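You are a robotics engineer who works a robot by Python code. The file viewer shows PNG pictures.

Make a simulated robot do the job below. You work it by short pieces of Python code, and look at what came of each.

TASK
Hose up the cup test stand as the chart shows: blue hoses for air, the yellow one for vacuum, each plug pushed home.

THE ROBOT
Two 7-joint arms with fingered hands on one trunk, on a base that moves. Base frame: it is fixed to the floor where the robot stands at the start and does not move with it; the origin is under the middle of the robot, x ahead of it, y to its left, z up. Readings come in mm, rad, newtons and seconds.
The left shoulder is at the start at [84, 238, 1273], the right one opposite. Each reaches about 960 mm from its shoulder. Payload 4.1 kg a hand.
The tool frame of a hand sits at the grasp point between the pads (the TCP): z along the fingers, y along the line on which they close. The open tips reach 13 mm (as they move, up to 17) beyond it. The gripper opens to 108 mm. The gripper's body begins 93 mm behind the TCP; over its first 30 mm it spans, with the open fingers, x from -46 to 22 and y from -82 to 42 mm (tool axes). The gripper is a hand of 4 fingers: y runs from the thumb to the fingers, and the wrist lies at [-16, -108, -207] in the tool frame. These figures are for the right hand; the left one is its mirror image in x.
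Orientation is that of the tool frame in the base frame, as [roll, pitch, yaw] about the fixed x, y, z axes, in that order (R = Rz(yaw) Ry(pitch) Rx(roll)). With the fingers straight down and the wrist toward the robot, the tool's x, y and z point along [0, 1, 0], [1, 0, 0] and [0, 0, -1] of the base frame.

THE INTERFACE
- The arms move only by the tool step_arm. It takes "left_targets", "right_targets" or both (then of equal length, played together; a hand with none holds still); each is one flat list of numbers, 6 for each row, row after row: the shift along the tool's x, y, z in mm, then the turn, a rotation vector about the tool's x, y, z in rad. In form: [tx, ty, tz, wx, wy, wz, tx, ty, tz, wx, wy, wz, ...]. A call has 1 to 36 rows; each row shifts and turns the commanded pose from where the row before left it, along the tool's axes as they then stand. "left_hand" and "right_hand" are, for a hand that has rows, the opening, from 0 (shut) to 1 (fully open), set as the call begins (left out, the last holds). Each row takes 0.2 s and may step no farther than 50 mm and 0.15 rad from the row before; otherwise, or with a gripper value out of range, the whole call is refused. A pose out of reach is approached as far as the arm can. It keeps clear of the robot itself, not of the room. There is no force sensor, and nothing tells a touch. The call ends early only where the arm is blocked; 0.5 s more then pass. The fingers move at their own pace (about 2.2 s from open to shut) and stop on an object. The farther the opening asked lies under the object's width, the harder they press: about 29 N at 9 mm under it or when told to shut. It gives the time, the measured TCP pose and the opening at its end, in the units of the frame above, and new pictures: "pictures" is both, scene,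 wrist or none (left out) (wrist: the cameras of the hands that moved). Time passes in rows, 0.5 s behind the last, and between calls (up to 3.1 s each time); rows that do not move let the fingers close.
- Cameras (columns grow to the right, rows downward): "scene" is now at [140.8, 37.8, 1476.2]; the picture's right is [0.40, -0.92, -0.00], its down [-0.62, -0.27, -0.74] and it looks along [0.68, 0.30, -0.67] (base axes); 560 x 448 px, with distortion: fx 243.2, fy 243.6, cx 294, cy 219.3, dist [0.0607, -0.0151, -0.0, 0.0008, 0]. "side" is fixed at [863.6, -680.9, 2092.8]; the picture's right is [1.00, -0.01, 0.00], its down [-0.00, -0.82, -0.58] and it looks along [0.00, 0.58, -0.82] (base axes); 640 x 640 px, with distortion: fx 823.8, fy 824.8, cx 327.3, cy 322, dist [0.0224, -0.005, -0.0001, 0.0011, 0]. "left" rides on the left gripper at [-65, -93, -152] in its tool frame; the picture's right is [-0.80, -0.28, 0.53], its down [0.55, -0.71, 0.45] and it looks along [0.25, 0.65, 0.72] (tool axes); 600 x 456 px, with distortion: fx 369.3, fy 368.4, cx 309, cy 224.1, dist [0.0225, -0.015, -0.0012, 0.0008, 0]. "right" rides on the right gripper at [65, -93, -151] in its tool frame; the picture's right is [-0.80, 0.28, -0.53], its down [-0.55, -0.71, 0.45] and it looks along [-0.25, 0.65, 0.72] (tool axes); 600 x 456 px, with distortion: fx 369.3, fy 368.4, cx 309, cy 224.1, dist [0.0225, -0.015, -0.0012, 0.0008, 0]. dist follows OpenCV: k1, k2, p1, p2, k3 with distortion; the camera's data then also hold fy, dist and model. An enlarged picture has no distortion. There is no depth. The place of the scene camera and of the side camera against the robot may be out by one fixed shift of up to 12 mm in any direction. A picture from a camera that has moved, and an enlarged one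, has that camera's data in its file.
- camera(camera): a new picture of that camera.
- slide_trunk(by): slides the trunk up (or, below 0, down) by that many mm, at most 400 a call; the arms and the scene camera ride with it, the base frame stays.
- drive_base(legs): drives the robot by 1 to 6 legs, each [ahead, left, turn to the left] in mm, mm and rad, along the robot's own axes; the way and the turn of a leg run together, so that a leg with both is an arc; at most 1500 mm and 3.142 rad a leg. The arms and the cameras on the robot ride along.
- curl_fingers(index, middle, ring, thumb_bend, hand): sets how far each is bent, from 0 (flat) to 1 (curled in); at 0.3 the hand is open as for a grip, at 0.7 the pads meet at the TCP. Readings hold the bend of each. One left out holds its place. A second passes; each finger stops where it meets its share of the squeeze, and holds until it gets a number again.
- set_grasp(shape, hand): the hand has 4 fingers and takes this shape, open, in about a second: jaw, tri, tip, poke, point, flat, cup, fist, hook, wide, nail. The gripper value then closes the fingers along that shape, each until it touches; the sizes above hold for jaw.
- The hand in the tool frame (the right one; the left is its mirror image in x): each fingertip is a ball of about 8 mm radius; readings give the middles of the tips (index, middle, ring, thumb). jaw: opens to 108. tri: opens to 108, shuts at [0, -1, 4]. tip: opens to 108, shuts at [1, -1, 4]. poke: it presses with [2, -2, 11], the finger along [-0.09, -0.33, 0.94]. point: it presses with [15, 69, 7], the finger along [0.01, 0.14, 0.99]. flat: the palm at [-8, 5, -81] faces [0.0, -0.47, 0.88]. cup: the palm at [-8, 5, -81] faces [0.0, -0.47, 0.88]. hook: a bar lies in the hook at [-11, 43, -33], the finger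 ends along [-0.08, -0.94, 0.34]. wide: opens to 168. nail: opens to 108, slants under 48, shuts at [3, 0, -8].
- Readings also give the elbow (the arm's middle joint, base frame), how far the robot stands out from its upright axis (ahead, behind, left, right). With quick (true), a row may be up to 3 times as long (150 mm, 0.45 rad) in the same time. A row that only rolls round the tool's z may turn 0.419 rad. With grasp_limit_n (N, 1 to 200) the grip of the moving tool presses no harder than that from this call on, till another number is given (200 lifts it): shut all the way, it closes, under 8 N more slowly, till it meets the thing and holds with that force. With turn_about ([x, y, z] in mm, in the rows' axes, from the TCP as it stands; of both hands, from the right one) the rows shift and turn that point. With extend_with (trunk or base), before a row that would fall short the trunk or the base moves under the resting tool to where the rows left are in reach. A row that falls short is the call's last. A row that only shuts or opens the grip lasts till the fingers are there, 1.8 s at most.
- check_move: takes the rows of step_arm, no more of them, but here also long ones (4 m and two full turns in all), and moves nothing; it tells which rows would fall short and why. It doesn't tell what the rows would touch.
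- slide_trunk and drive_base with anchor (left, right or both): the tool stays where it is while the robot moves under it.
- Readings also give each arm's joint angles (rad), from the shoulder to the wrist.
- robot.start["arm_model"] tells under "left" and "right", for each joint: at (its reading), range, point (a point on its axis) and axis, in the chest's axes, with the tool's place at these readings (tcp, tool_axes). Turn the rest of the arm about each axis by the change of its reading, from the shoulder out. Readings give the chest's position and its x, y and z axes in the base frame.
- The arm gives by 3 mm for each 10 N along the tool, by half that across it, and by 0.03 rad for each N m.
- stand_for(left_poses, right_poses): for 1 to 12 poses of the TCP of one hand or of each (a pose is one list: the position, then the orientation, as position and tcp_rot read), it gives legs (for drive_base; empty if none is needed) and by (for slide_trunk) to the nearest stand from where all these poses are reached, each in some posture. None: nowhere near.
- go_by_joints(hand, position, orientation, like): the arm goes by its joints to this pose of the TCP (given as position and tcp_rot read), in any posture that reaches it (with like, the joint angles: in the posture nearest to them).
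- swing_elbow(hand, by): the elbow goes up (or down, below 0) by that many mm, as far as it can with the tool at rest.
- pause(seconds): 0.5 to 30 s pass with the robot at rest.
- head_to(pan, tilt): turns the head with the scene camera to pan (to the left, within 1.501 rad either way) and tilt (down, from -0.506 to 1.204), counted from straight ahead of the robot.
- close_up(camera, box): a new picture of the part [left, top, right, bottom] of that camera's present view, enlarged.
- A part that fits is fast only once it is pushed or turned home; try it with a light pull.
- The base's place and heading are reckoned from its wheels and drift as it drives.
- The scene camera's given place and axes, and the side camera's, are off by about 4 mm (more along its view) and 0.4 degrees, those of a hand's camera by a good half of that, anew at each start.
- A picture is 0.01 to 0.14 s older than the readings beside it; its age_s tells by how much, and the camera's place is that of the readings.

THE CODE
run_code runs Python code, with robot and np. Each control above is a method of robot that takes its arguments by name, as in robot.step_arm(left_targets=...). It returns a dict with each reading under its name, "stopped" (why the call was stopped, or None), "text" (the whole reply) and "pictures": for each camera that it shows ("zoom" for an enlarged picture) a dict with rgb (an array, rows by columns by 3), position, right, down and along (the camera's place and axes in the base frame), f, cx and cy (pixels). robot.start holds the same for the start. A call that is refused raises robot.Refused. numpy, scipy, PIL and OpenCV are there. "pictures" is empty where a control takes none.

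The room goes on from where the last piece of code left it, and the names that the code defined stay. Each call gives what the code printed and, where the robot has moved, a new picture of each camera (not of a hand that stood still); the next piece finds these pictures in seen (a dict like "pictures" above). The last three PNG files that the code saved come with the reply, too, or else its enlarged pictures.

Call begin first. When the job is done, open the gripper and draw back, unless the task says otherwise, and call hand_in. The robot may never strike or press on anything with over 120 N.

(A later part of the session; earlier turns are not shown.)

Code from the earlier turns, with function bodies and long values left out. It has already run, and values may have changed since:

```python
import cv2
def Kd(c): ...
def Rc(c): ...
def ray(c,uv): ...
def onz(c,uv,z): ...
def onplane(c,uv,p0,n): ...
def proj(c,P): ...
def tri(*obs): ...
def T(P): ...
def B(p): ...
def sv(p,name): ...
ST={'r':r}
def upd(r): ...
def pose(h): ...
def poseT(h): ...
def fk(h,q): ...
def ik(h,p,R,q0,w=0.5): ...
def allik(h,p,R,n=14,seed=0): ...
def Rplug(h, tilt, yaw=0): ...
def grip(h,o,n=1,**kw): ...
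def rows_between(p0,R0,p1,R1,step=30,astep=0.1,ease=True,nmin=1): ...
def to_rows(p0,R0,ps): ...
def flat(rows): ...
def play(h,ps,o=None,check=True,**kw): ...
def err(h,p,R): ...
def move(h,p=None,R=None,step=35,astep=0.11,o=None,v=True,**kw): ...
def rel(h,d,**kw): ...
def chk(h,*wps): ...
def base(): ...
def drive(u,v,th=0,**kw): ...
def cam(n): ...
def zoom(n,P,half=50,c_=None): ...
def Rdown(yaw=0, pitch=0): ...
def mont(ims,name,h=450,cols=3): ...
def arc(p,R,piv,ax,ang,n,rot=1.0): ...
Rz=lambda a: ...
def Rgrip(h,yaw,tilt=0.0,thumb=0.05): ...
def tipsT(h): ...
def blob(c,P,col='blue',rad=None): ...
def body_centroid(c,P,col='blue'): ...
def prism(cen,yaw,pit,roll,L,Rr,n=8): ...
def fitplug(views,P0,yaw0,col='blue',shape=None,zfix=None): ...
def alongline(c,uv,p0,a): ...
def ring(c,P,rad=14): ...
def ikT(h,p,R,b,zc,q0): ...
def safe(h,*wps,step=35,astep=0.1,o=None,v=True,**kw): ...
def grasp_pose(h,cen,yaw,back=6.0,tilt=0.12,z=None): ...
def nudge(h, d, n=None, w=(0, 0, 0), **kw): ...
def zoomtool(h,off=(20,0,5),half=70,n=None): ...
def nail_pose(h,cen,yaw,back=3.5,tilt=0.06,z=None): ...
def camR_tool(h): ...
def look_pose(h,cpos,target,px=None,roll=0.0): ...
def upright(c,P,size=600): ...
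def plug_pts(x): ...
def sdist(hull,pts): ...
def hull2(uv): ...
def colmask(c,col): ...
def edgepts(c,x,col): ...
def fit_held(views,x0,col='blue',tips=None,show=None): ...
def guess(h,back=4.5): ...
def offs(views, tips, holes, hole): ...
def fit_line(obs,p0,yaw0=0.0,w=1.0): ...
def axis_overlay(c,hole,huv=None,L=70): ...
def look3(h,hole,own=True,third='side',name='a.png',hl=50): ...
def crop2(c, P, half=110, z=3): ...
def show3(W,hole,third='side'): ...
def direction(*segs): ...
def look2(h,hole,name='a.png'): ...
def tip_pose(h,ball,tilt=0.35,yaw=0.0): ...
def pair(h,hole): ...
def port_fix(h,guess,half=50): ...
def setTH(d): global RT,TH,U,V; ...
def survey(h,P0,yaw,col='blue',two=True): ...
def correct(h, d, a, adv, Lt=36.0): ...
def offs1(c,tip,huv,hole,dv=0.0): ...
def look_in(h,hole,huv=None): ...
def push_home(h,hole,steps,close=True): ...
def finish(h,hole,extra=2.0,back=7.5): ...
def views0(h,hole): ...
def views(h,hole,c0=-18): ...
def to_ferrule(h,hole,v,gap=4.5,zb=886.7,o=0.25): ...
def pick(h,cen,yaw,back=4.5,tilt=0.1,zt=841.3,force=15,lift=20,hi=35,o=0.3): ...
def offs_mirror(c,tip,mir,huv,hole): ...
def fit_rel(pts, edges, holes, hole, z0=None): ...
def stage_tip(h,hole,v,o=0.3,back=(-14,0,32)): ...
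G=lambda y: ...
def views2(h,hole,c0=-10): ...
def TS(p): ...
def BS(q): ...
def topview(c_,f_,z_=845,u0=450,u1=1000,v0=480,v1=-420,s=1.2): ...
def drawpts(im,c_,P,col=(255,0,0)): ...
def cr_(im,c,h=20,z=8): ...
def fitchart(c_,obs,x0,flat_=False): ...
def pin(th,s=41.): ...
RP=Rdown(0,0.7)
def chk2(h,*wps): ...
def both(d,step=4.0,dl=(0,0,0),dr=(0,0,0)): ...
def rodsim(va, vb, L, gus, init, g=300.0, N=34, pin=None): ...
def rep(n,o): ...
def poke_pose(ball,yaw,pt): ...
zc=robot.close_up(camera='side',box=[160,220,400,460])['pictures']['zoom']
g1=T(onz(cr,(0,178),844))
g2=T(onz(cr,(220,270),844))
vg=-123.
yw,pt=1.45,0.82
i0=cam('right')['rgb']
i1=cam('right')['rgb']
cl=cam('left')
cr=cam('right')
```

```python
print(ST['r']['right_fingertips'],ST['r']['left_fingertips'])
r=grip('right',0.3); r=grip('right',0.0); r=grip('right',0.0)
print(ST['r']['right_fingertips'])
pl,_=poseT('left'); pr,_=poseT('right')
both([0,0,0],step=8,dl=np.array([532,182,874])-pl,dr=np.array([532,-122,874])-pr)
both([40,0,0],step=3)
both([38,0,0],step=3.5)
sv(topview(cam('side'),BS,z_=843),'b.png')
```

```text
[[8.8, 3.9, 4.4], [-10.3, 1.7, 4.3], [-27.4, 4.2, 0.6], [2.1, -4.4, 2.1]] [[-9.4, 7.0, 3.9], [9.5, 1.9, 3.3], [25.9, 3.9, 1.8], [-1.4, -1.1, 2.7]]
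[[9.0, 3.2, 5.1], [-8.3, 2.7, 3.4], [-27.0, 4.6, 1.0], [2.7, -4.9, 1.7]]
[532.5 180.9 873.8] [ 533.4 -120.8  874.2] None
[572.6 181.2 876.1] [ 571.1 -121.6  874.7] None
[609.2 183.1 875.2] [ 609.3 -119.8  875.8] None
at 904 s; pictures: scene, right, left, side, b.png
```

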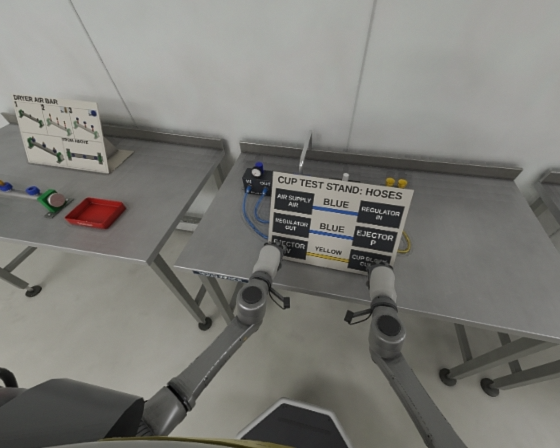

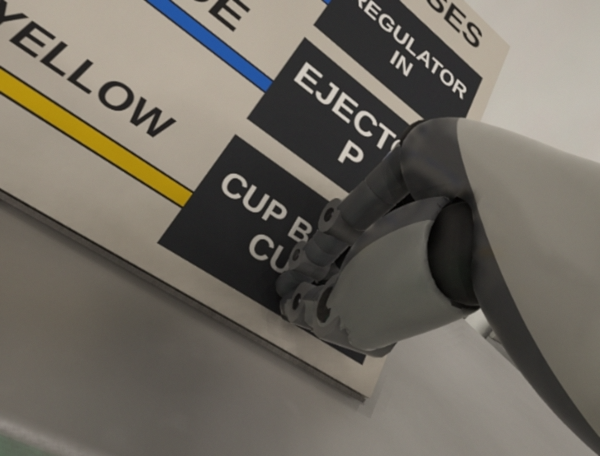

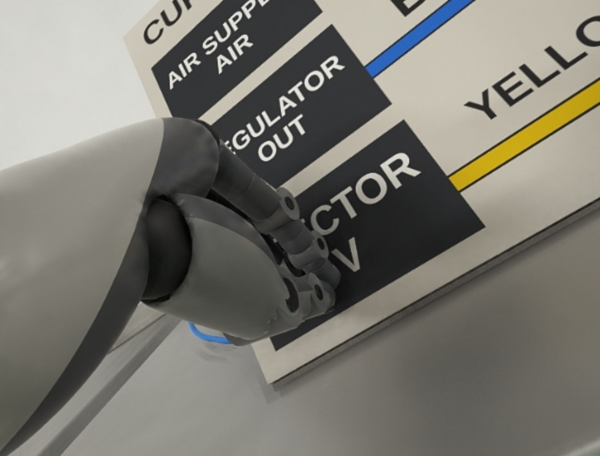

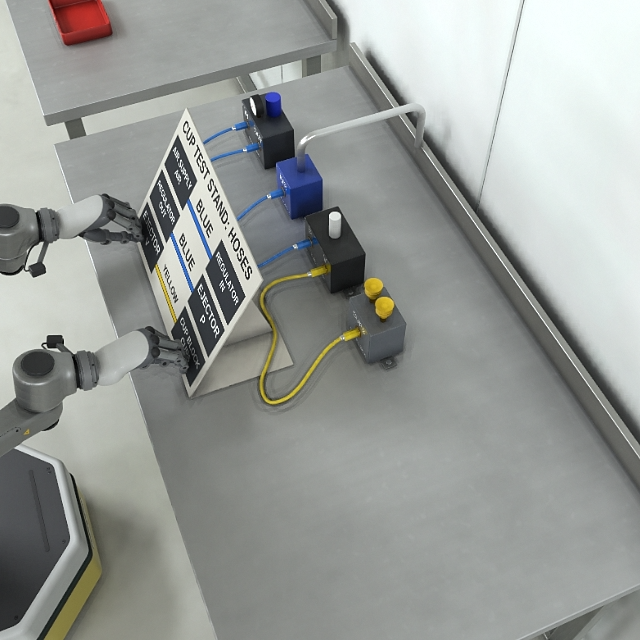

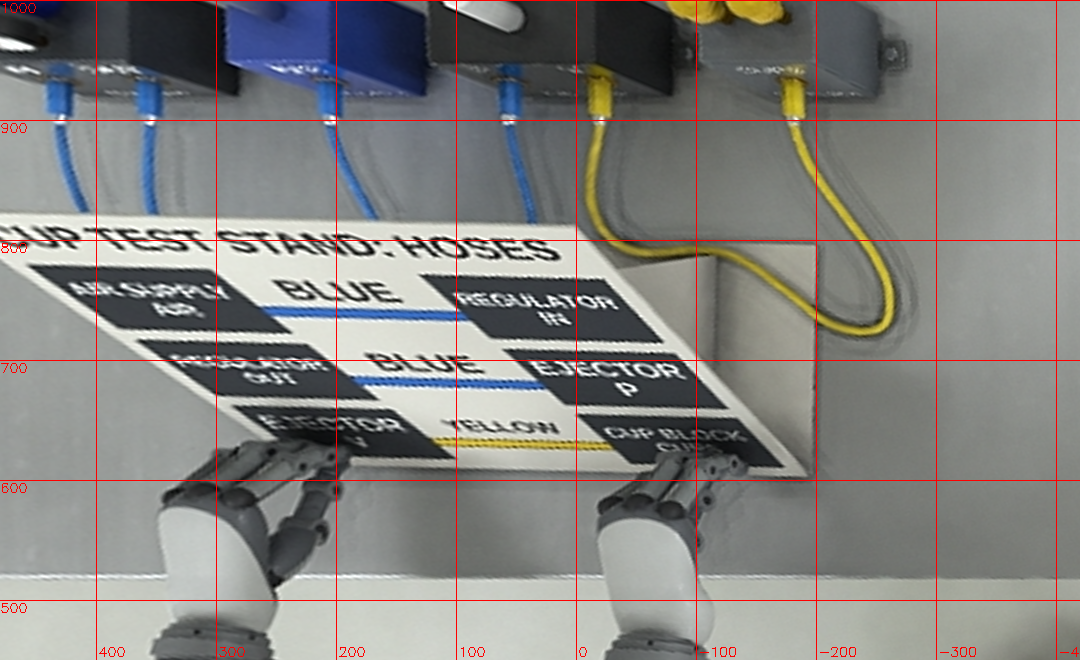

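```python
both([-12,0,-3],step=3); both([-40,0,4],step=8)
a=topview(cam('side'),BS,z_=843,v0=400,v1=-350)
r=safe('right',([540,-300,920],RP),([560,-370,970],Rdown(0.3,0.65)),step=22,astep=0.06)
r=safe('left',([540,340,925],RP),([570,420,980],Rdown(-0.3,0.65)),step=22,astep=0.06)
r=upd(robot.set_grasp(shape='poke',hand='left'))
r=drive(170,20,0.01)
sv(a,'b.png')
print(poseT('left')[0],poseT('right')[0],ST['r']['left_fingertips'])
```

```text
[598.4 181.1 872.1] [ 597.8 -121.4  871.7] None
[557.2 180.1 877.9] [ 558.4 -121.1  876. ] None
right at [ 559.7 -368.1  969.1] err [ 0.3 -1.9  0.9] [0.001 0.001 0.002] q [-0.28  0.69 -0.06  1.71 -1.28  0.24  1.89] elb [  32. -470. 1098.] gap 0.0
left at [568.7 420.  977.4] err [ 1.3 -0.   2.6] [ 0.006  0.005 -0.003] q [-0.23  0.75 -0.09  1.65 -1.07  0.25  1.73] elb [  38.  506. 1108.] gap 0.0
base [168.491  18.763   0.013] out [572.0, 289.0, 578.0, 557.0]
[705.268 434.    977.4  ] [ 699.827 -354.202  969.9  ] [[-3.8, 0.5, 3.0], [10.0, -4.1, -49.8], [26.7, -7.7, -59.7], [-6.0, -3.5, -45.4]]
at 920 s; pictures: scene, right, left, side, b.png
```

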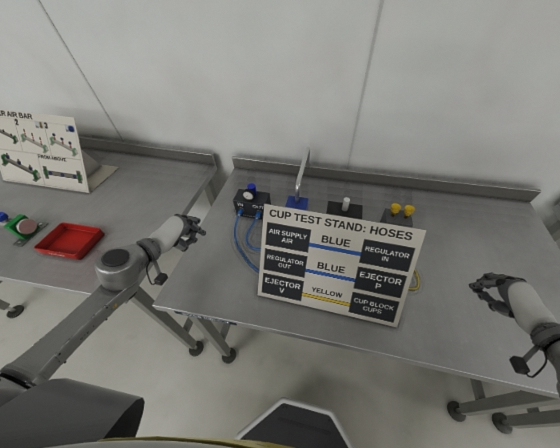

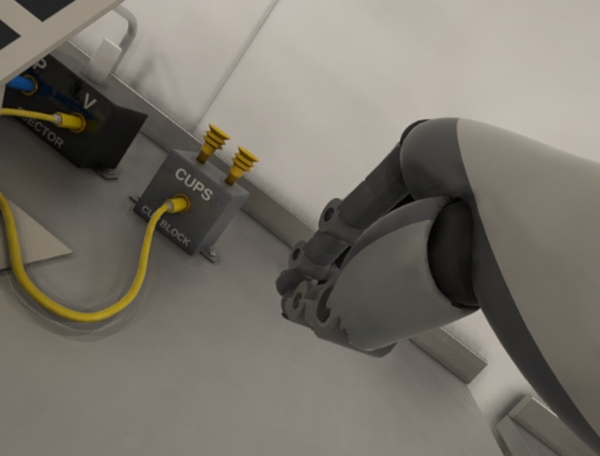

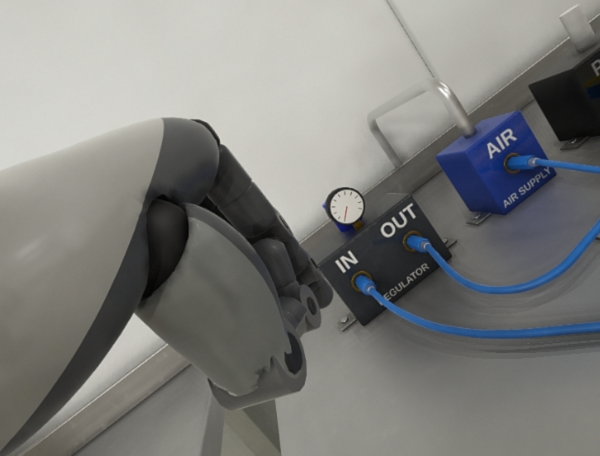

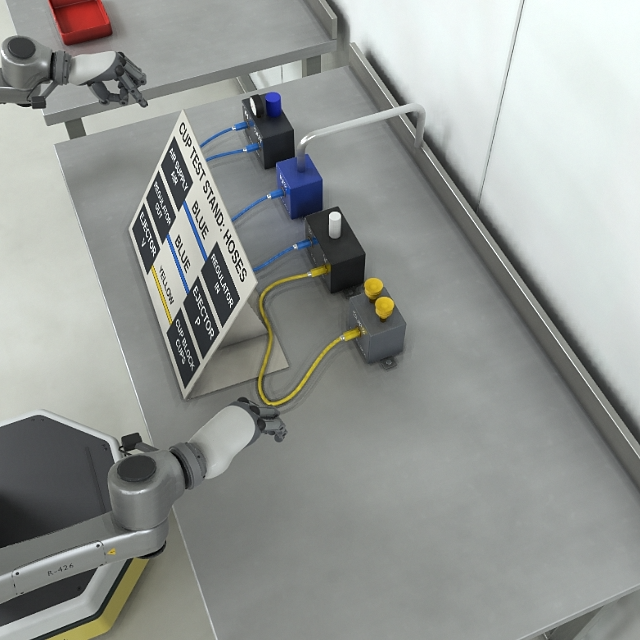

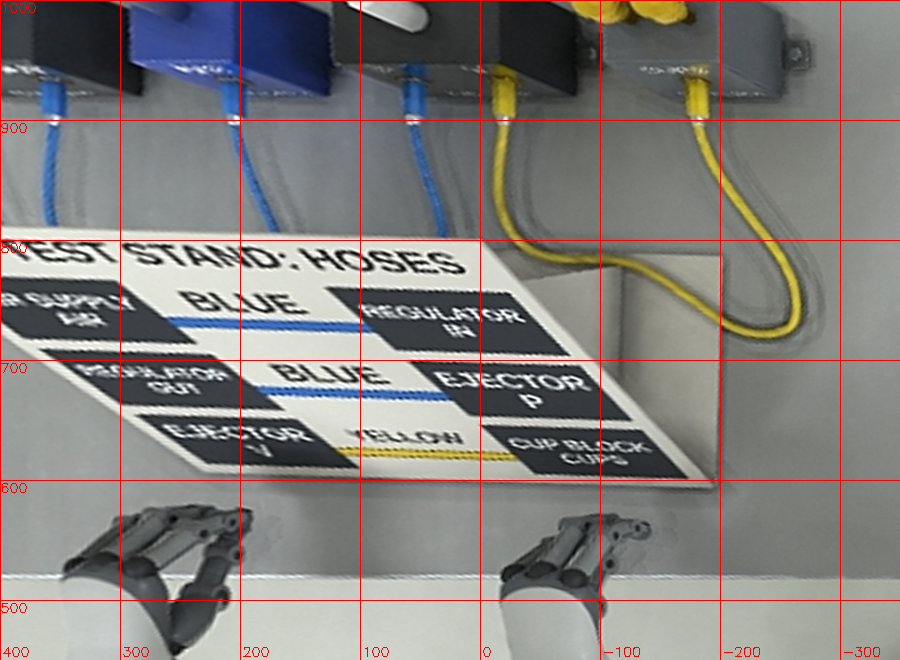

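```python
def poke_pose(ball,yaw,pt,h='right'): 
    R=Rdown(yaw,pt); return np.array(ball,float)-R@np.array(ST['r'][h+'_fingertips'][0]),R
r=safe('left',([750,410,970],Rdown(-0.9,0.6)),poke_pose([775,345,935],-1.35,0.55,'left'),step=20,astep=0.06)
cl=cam('left')
sv(cv2.resize(cl['rgb'],None,fx=2,fy=2,interpolation=cv2.INTER_CUBIC),'a.png')
sv(topview(cl,B,z_=848,u0=560,u1=960,v0=450,v1=-50,s=2),'b.png')
```

```text
left at [778.2 347.8 935.6] err [ 0.1 -0.   1.7] [-0.002 -0.001  0.001] q [ 0.5   0.72 -0.48  0.74 -0.93  1.38  1.2 ] elb [ 435.  491. 1148.] gap 0.0
at 925 s; pictures: scene, left, side, a.png, b.png
```

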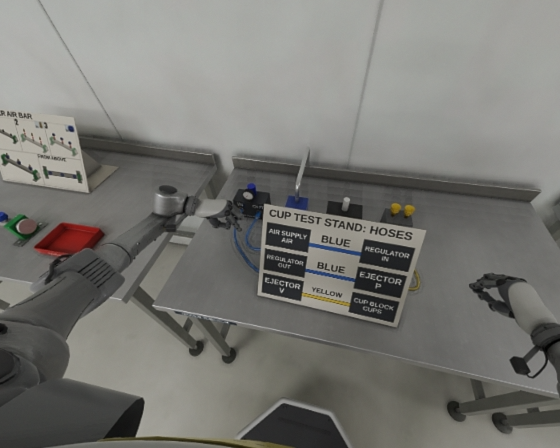

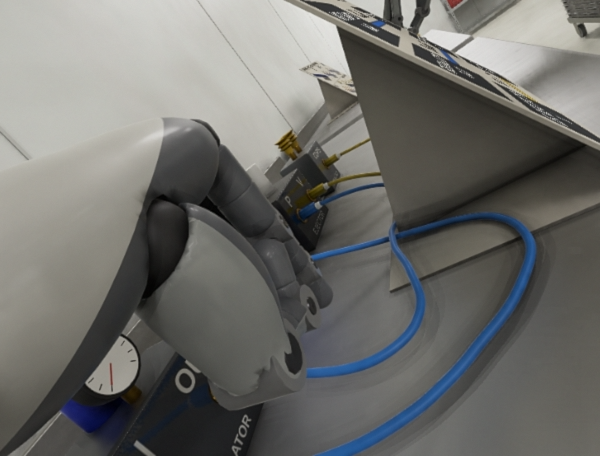

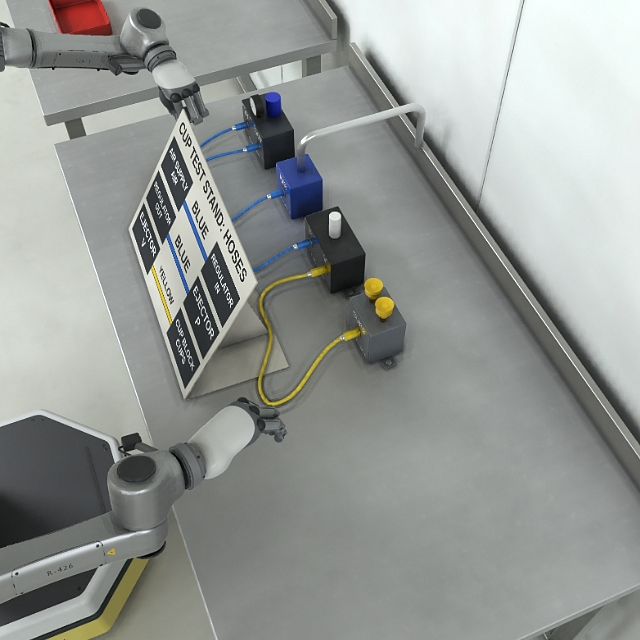

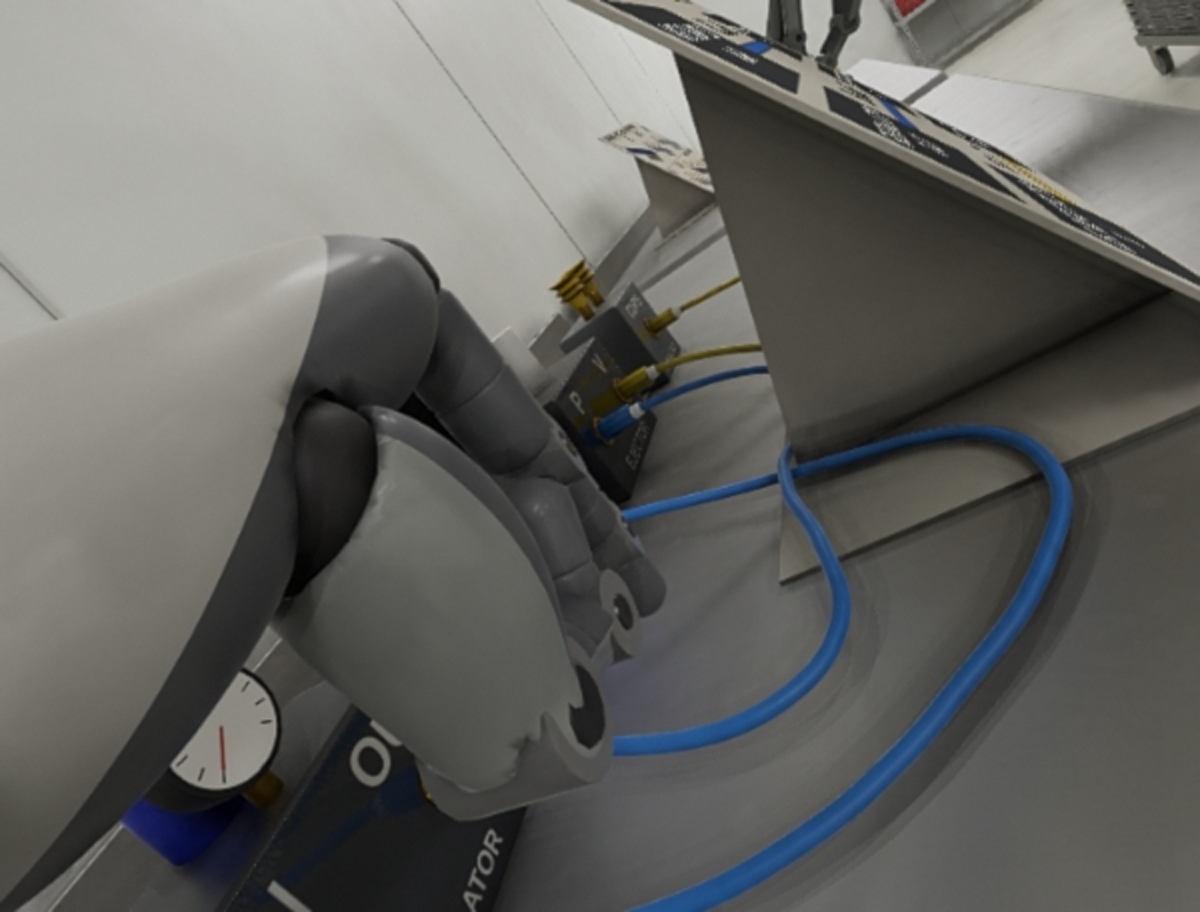

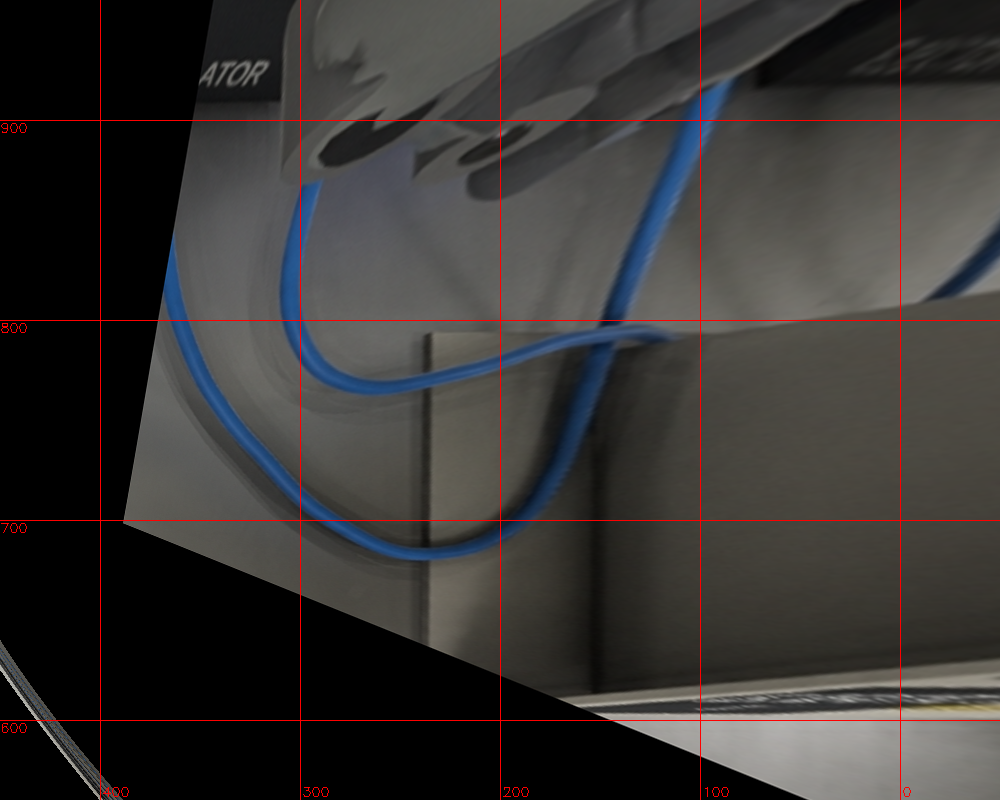

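```python
r=safe('left',([750,410,970],Rdown(-0.9,0.6)),([680,420,975],Rdown(-0.3,0.65)),step=22,astep=0.07)
r=upd(robot.set_grasp(shape='jaw',hand='left')); r=grip('left',0.3); r=grip('left',0.0,grasp_limit_n=12); r=grip('left',0.0)
r=safe('left',([570,350,930],RP),([550,300,900],RP),([555,175,880],RP),step=22,astep=0.06)
r=safe('right',([570,-320,930],RP),([550,-270,900],RP),([555,-130,880],RP),step=22,astep=0.06)
print(ST['r']['right_fingertips'],ST['r']['left_fingertips'])
sv(topview(cam('side'),BS,z_=843),'b.png')
```

```text
left at [678.9 418.5 977.4] err [ 1.1  1.5 -2.4] [-0.001 -0.001  0.001] q [-0.29  0.76 -0.1   1.72 -1.06  0.22  1.72] elb [ 151.  518. 1117.] gap 0.0
NOT MOVED: left hand would fall short: row 19, 20, 21, 22 (row 19: the arm would meet the robot's body; short by 20.0 mm and 0.0 rad; another posture of the arm reaches the last pose; with extend_with the robot looks for a place from which the rows are in reach)
left fingertips at the last pose, as now bent (base frame): [[441.0, 390.0, 880.0], [430.0, 406.0, 878.0], [421.0, 421.0, 882.0], [430.0, 393.0, 876.0]]
NOT MOVED: right hand would fall short: row 19, 20, 21, 22, 23 (row 19: the arm would meet the robot's body; short by 9.0 mm and 0.0 rad; another posture of the arm reaches the last pose; with extend_with the robot looks for a place from which the rows are in reach)
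right fingertips at the last pose, as now bent (base frame): [[560.0, 128.0, 879.0], [565.0, 110.0, 879.0], [573.0, 94.0, 882.0], [555.0, 118.0, 876.0]]
[[8.4, 4.6, 4.8], [-8.9, 2.2, 3.6], [-27.0, 4.6, 1.0], [1.7, -3.2, 2.8]] [[-9.1, 5.9, 4.6], [10.2, 2.7, 4.4], [26.7, 4.0, 0.3], [-1.9, -2.9, 1.9]]
at 935 s; pictures: scene, left, side, b.png
```

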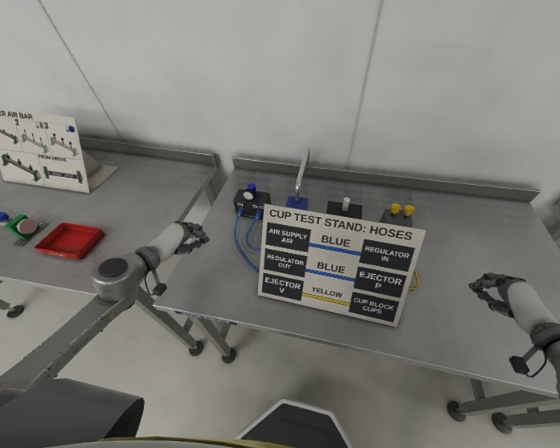

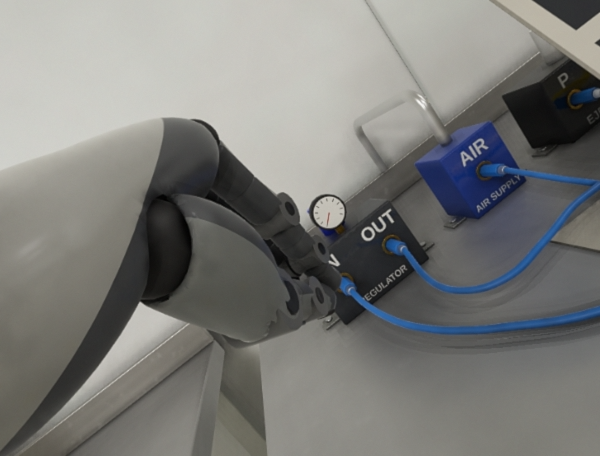

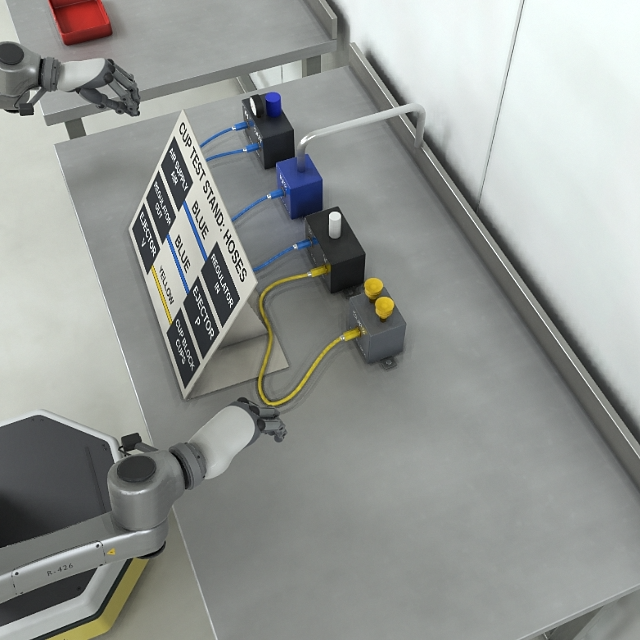

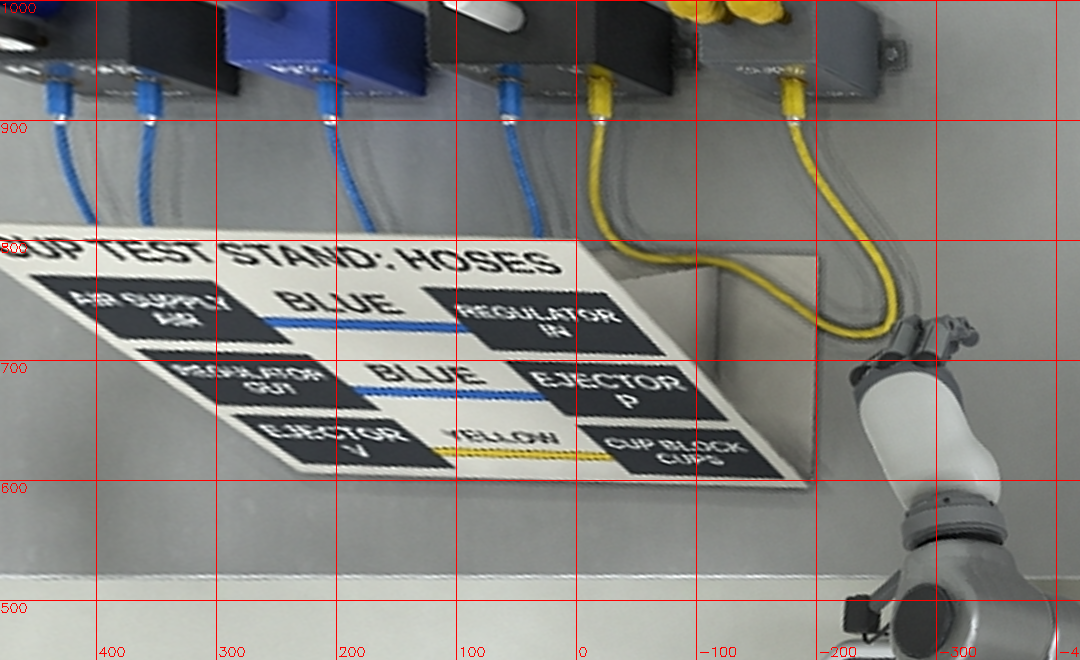

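```python
r=drive(98,19,0.013)
r=safe('left',([570,350,930],RP),([550,300,900],RP),([560,178,880],RP),step=22,astep=0.06)
r=safe('right',([570,-320,930],RP),([550,-270,900],RP),([555,-125,880],RP),step=22,astep=0.06)
cl=cam('left'); cr=cam('right')
sv(cv2.resize(np.hstack([cl['rgb'],cr['rgb']]),None,fx=1.5,fy=1.5,interpolation=cv2.INTER_CUBIC),'a.png')
```

```text
base [94.62  19.263  0.015] out [554.0, 289.0, 573.0, 557.0]
left at [560.7 179.  879.7] err [-0.7 -1.   0.3] [-0.001  0.002  0.007] q [-0.37  0.23 -0.48  1.71 -1.63 -0.38  1.78] elb [  45.  325. 1026.] gap 0.0
right at [ 555.3 -126.8  879.4] err [-0.3  1.8  0.6] [ 0.005  0.004 -0.006] q [-0.4   0.22 -0.48  1.72 -1.66 -0.41  1.79] elb [  43. -283. 1032.] gap 0.0
at 950 s; pictures: scene, right, left, side, a.png
```

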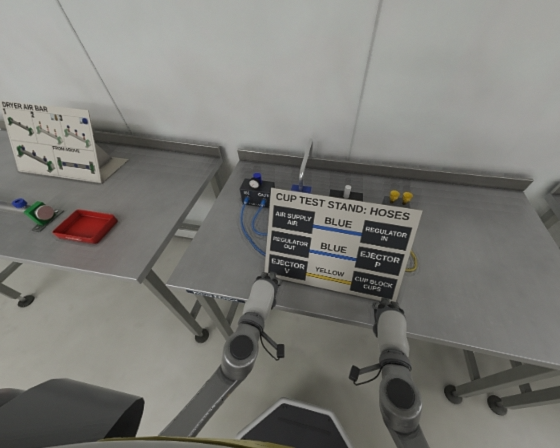

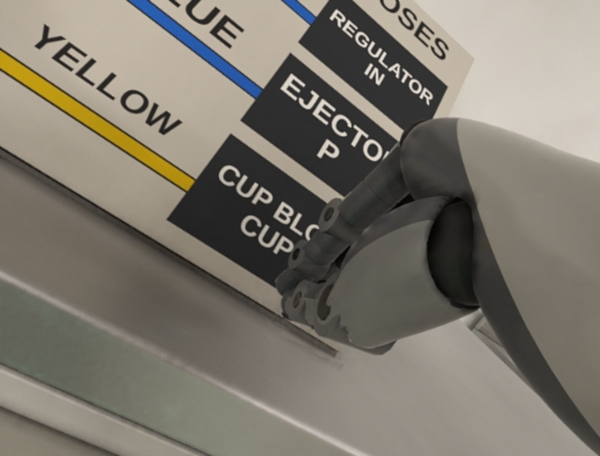

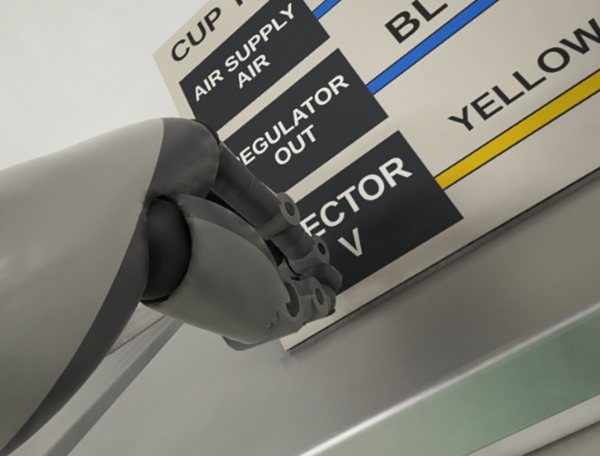

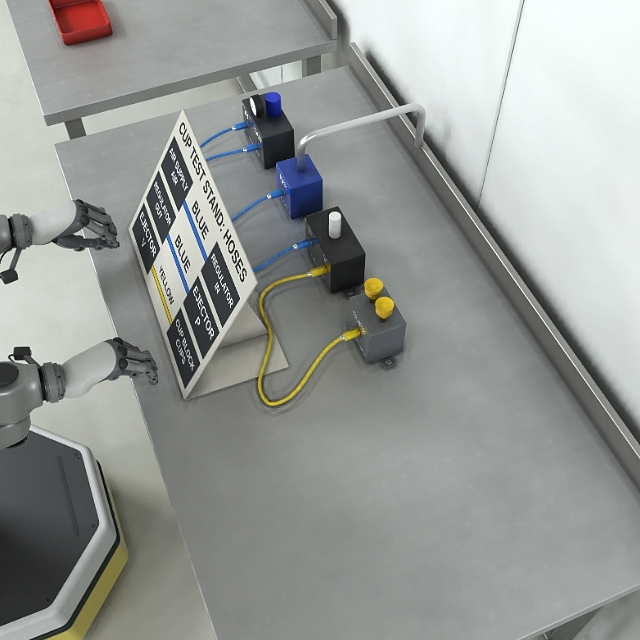

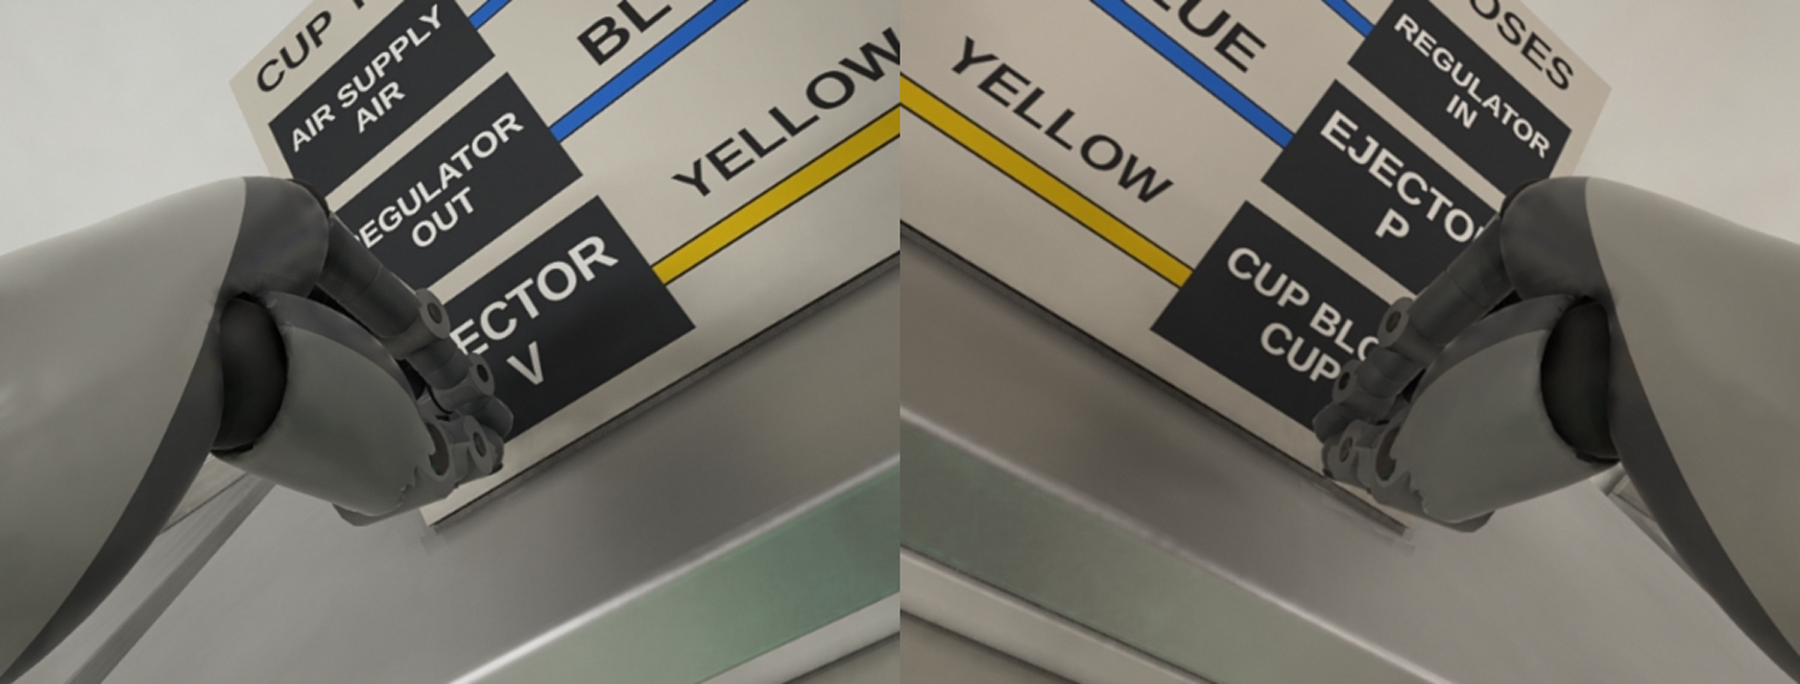

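```python
pl,_=poseT('left'); pr,_=poseT('right')
both([0,0,0],step=7,dl=np.array([586,178,874])-pl,dr=np.array([591,-125,874])-pr)
both([44,-6,0],step=3)
sv(topview(cam('side'),BS,z_=843),'b.png')
zc=robot.close_up(camera='side',box=[130,90,450,410])['pictures']['zoom']; sv(zc['rgb'],'a.png')
```

```text
[587.  175.7 876.7] [ 591.  -124.8  875.7] None
[629.6 170.1 876. ] [ 631.  -130.2  875.5] None
at 960 s; pictures: scene, right, left, side, b.png, a.png
```

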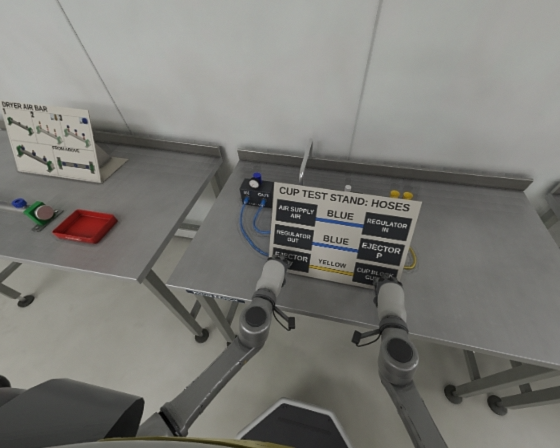

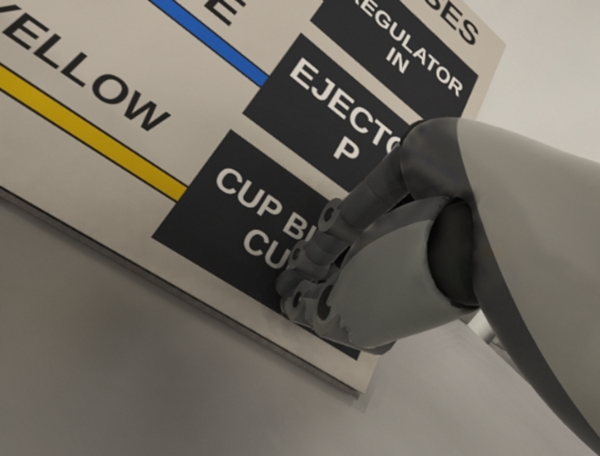

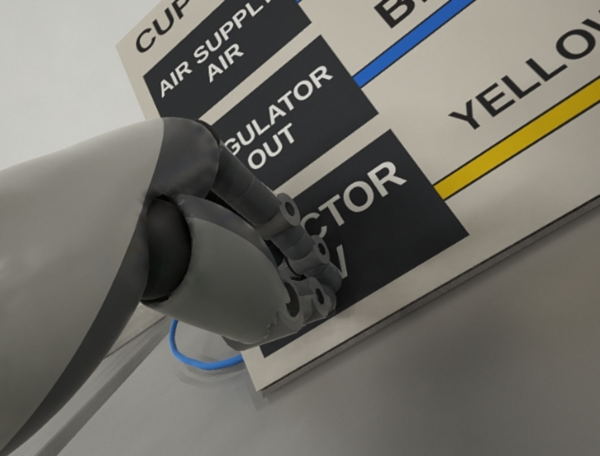

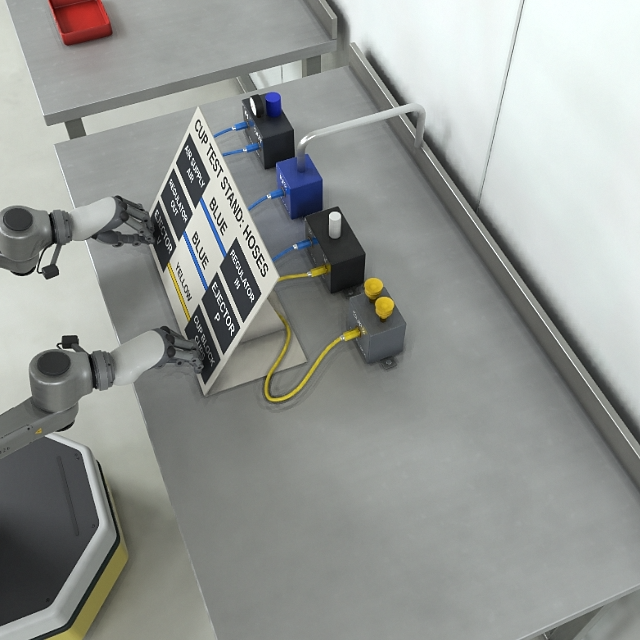

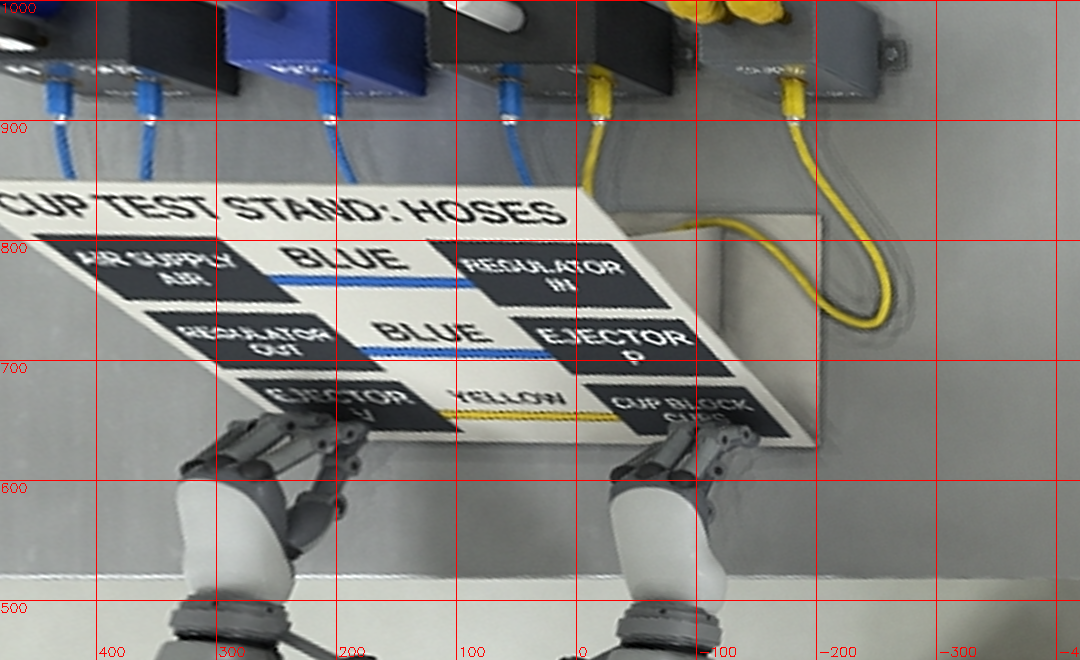

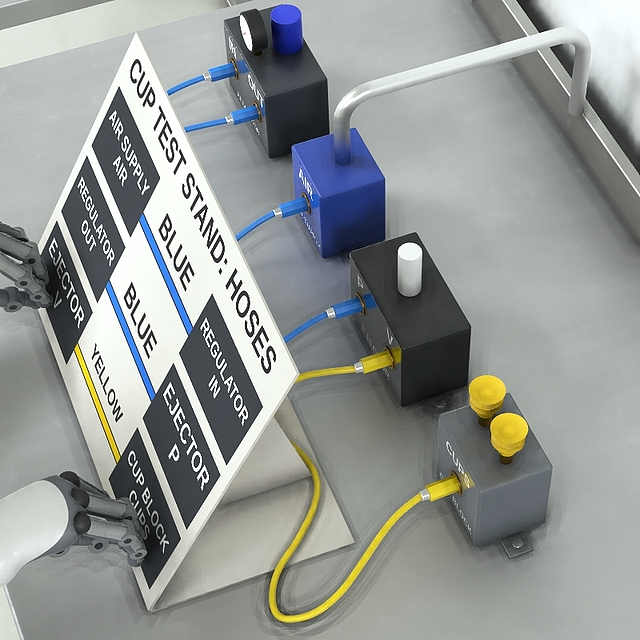

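```python
both([28,0,0],step=2.5,dr=(1.5,0,0)); r=upd(robot.pause(seconds=1.5))
a=topview(cam('side'),BS,z_=843,v0=330,v1=-330)
nudge('right',[-2,0,-0.5],n=2); r=upd(robot.pause(seconds=1.0)); nudge('right',[-30,0,3],n=4); r=upd(robot.pause(seconds=1.0))
b=topview(cam('side'),BS,z_=843,v0=330,v1=-330)
sv(np.hstack([a,b]),'b.png')
zc=robot.close_up(camera='side',box=[130,90,450,410])['pictures']['zoom']; sv(zc['rgb'],'a.png')
```

```text
[658.1 168.1 875.4] [ 663.2 -131.4  874.2] None
at 973 s; pictures: scene, left, side, b.png, a.png
```

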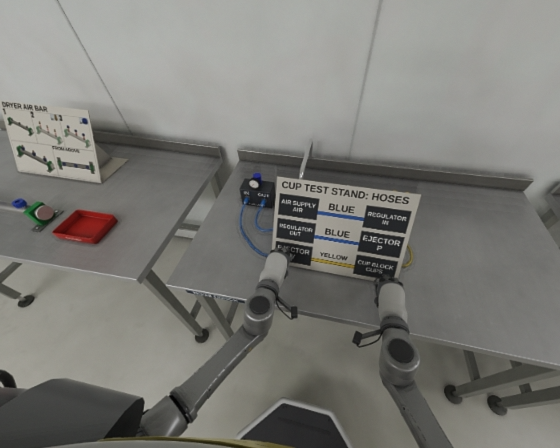

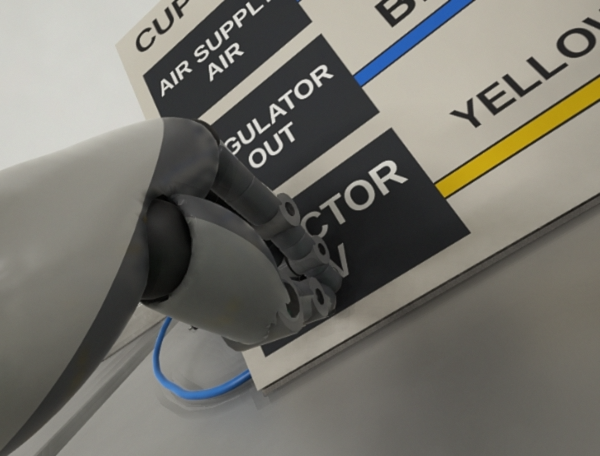

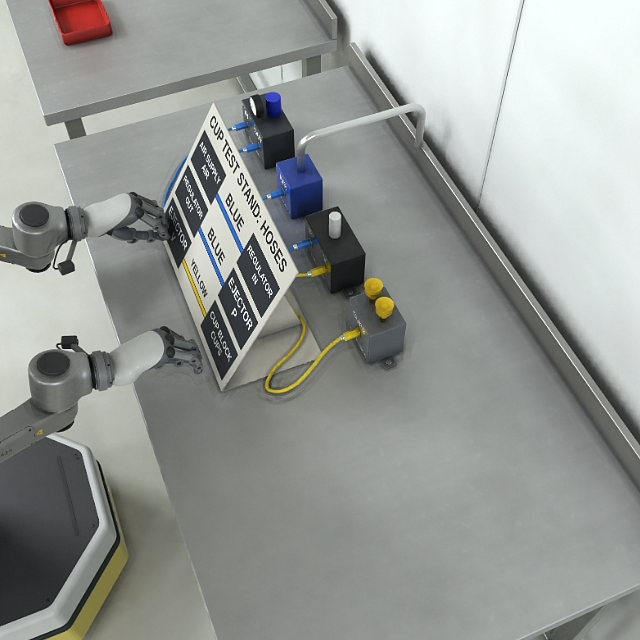

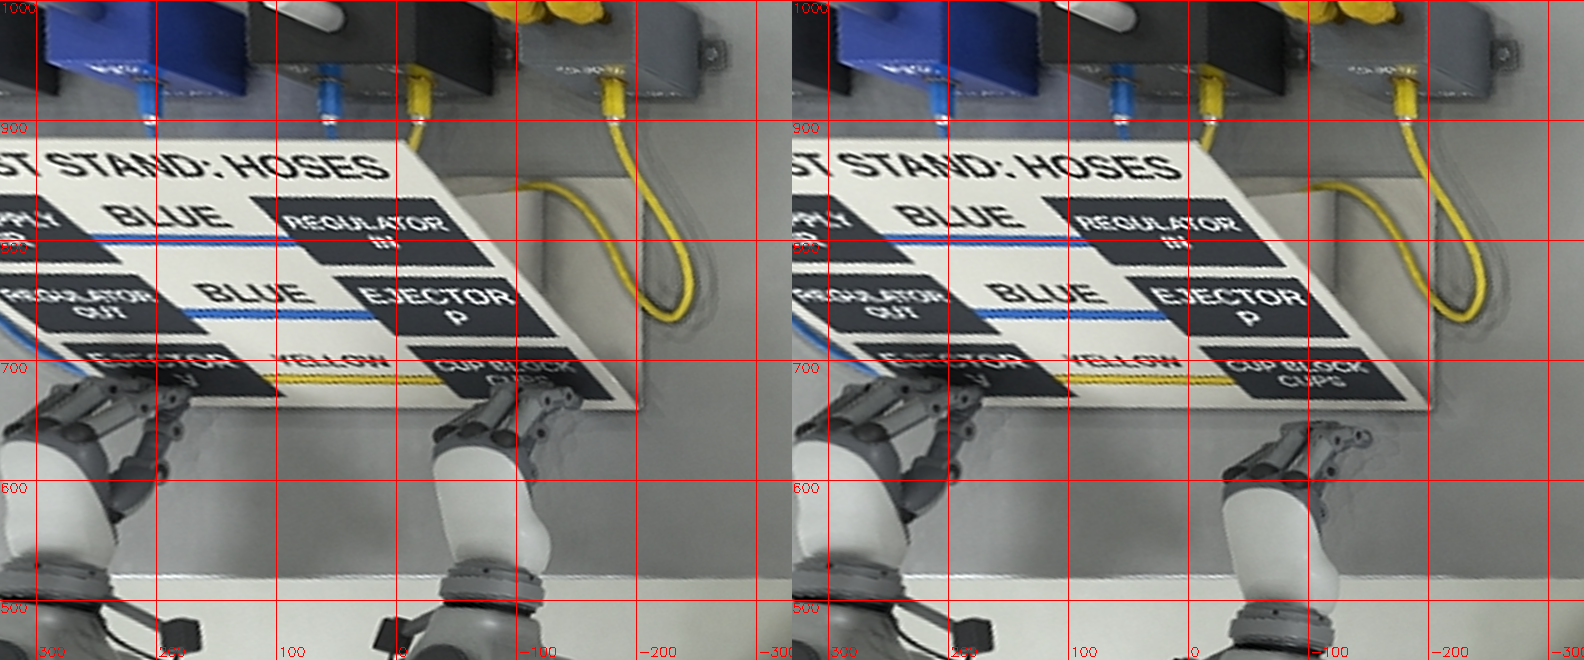

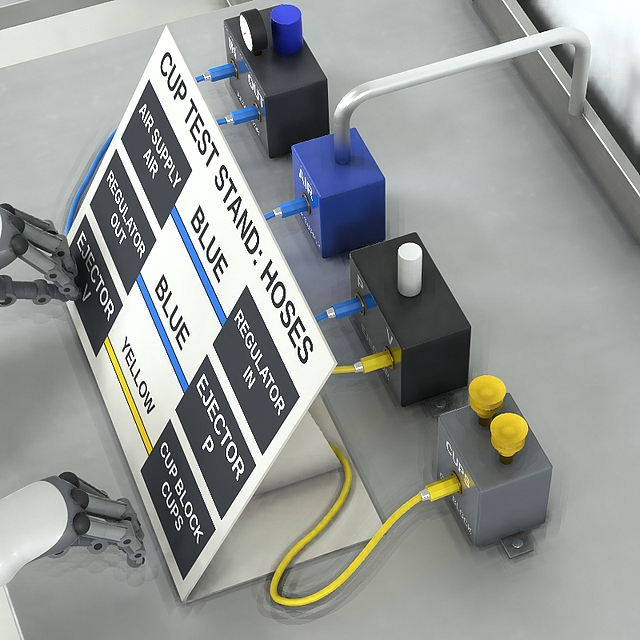

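```python
nudge('left',[-2,0,-0.5],n=2); r=upd(robot.pause(seconds=1.0)); nudge('left',[-30,0,3],n=4); r=upd(robot.pause(seconds=1.0))
a=topview(cam('side'),BS,z_=843,v0=330,v1=-330)
r=safe('left',([590,200,900],RP),([580,340,935],RP),([620,420,985],Rdown(-0.3,0.65)),step=22,astep=0.06)
r=safe('right',([590,-150,900],RP),([580,-310,935],RP),([620,-380,975],Rdown(0.4,0.65)),step=22,astep=0.06)
r=upd(robot.set_grasp(shape='poke',hand='right'))
r=drive(175,10,0.013)
b=topview(cam('side'),BS,z_=843,v0=330,v1=-330)
sv(np.hstack([a,b]),'b.png')
```

```text
left at [617.6 420.1 982.6] err [ 2.4 -0.1  2.4] [ 0.008  0.    -0.005] q [-0.28  0.8  -0.15  1.74 -0.99  0.16  1.7 ] elb [  91.  527. 1121.] gap 0.0
right at [ 619.3 -382.1  973.9] err [0.7 2.1 1.1] [-0.002 -0.     0.004] q [-0.28  0.64  0.08  1.65 -1.18  0.48  1.74] elb [  99. -449. 1092.] gap 0.0
base [179.04    8.518   0.021] out [555.0, 289.0, 585.0, 569.0]
at 994 s; pictures: scene, right, left, side, b.png
```

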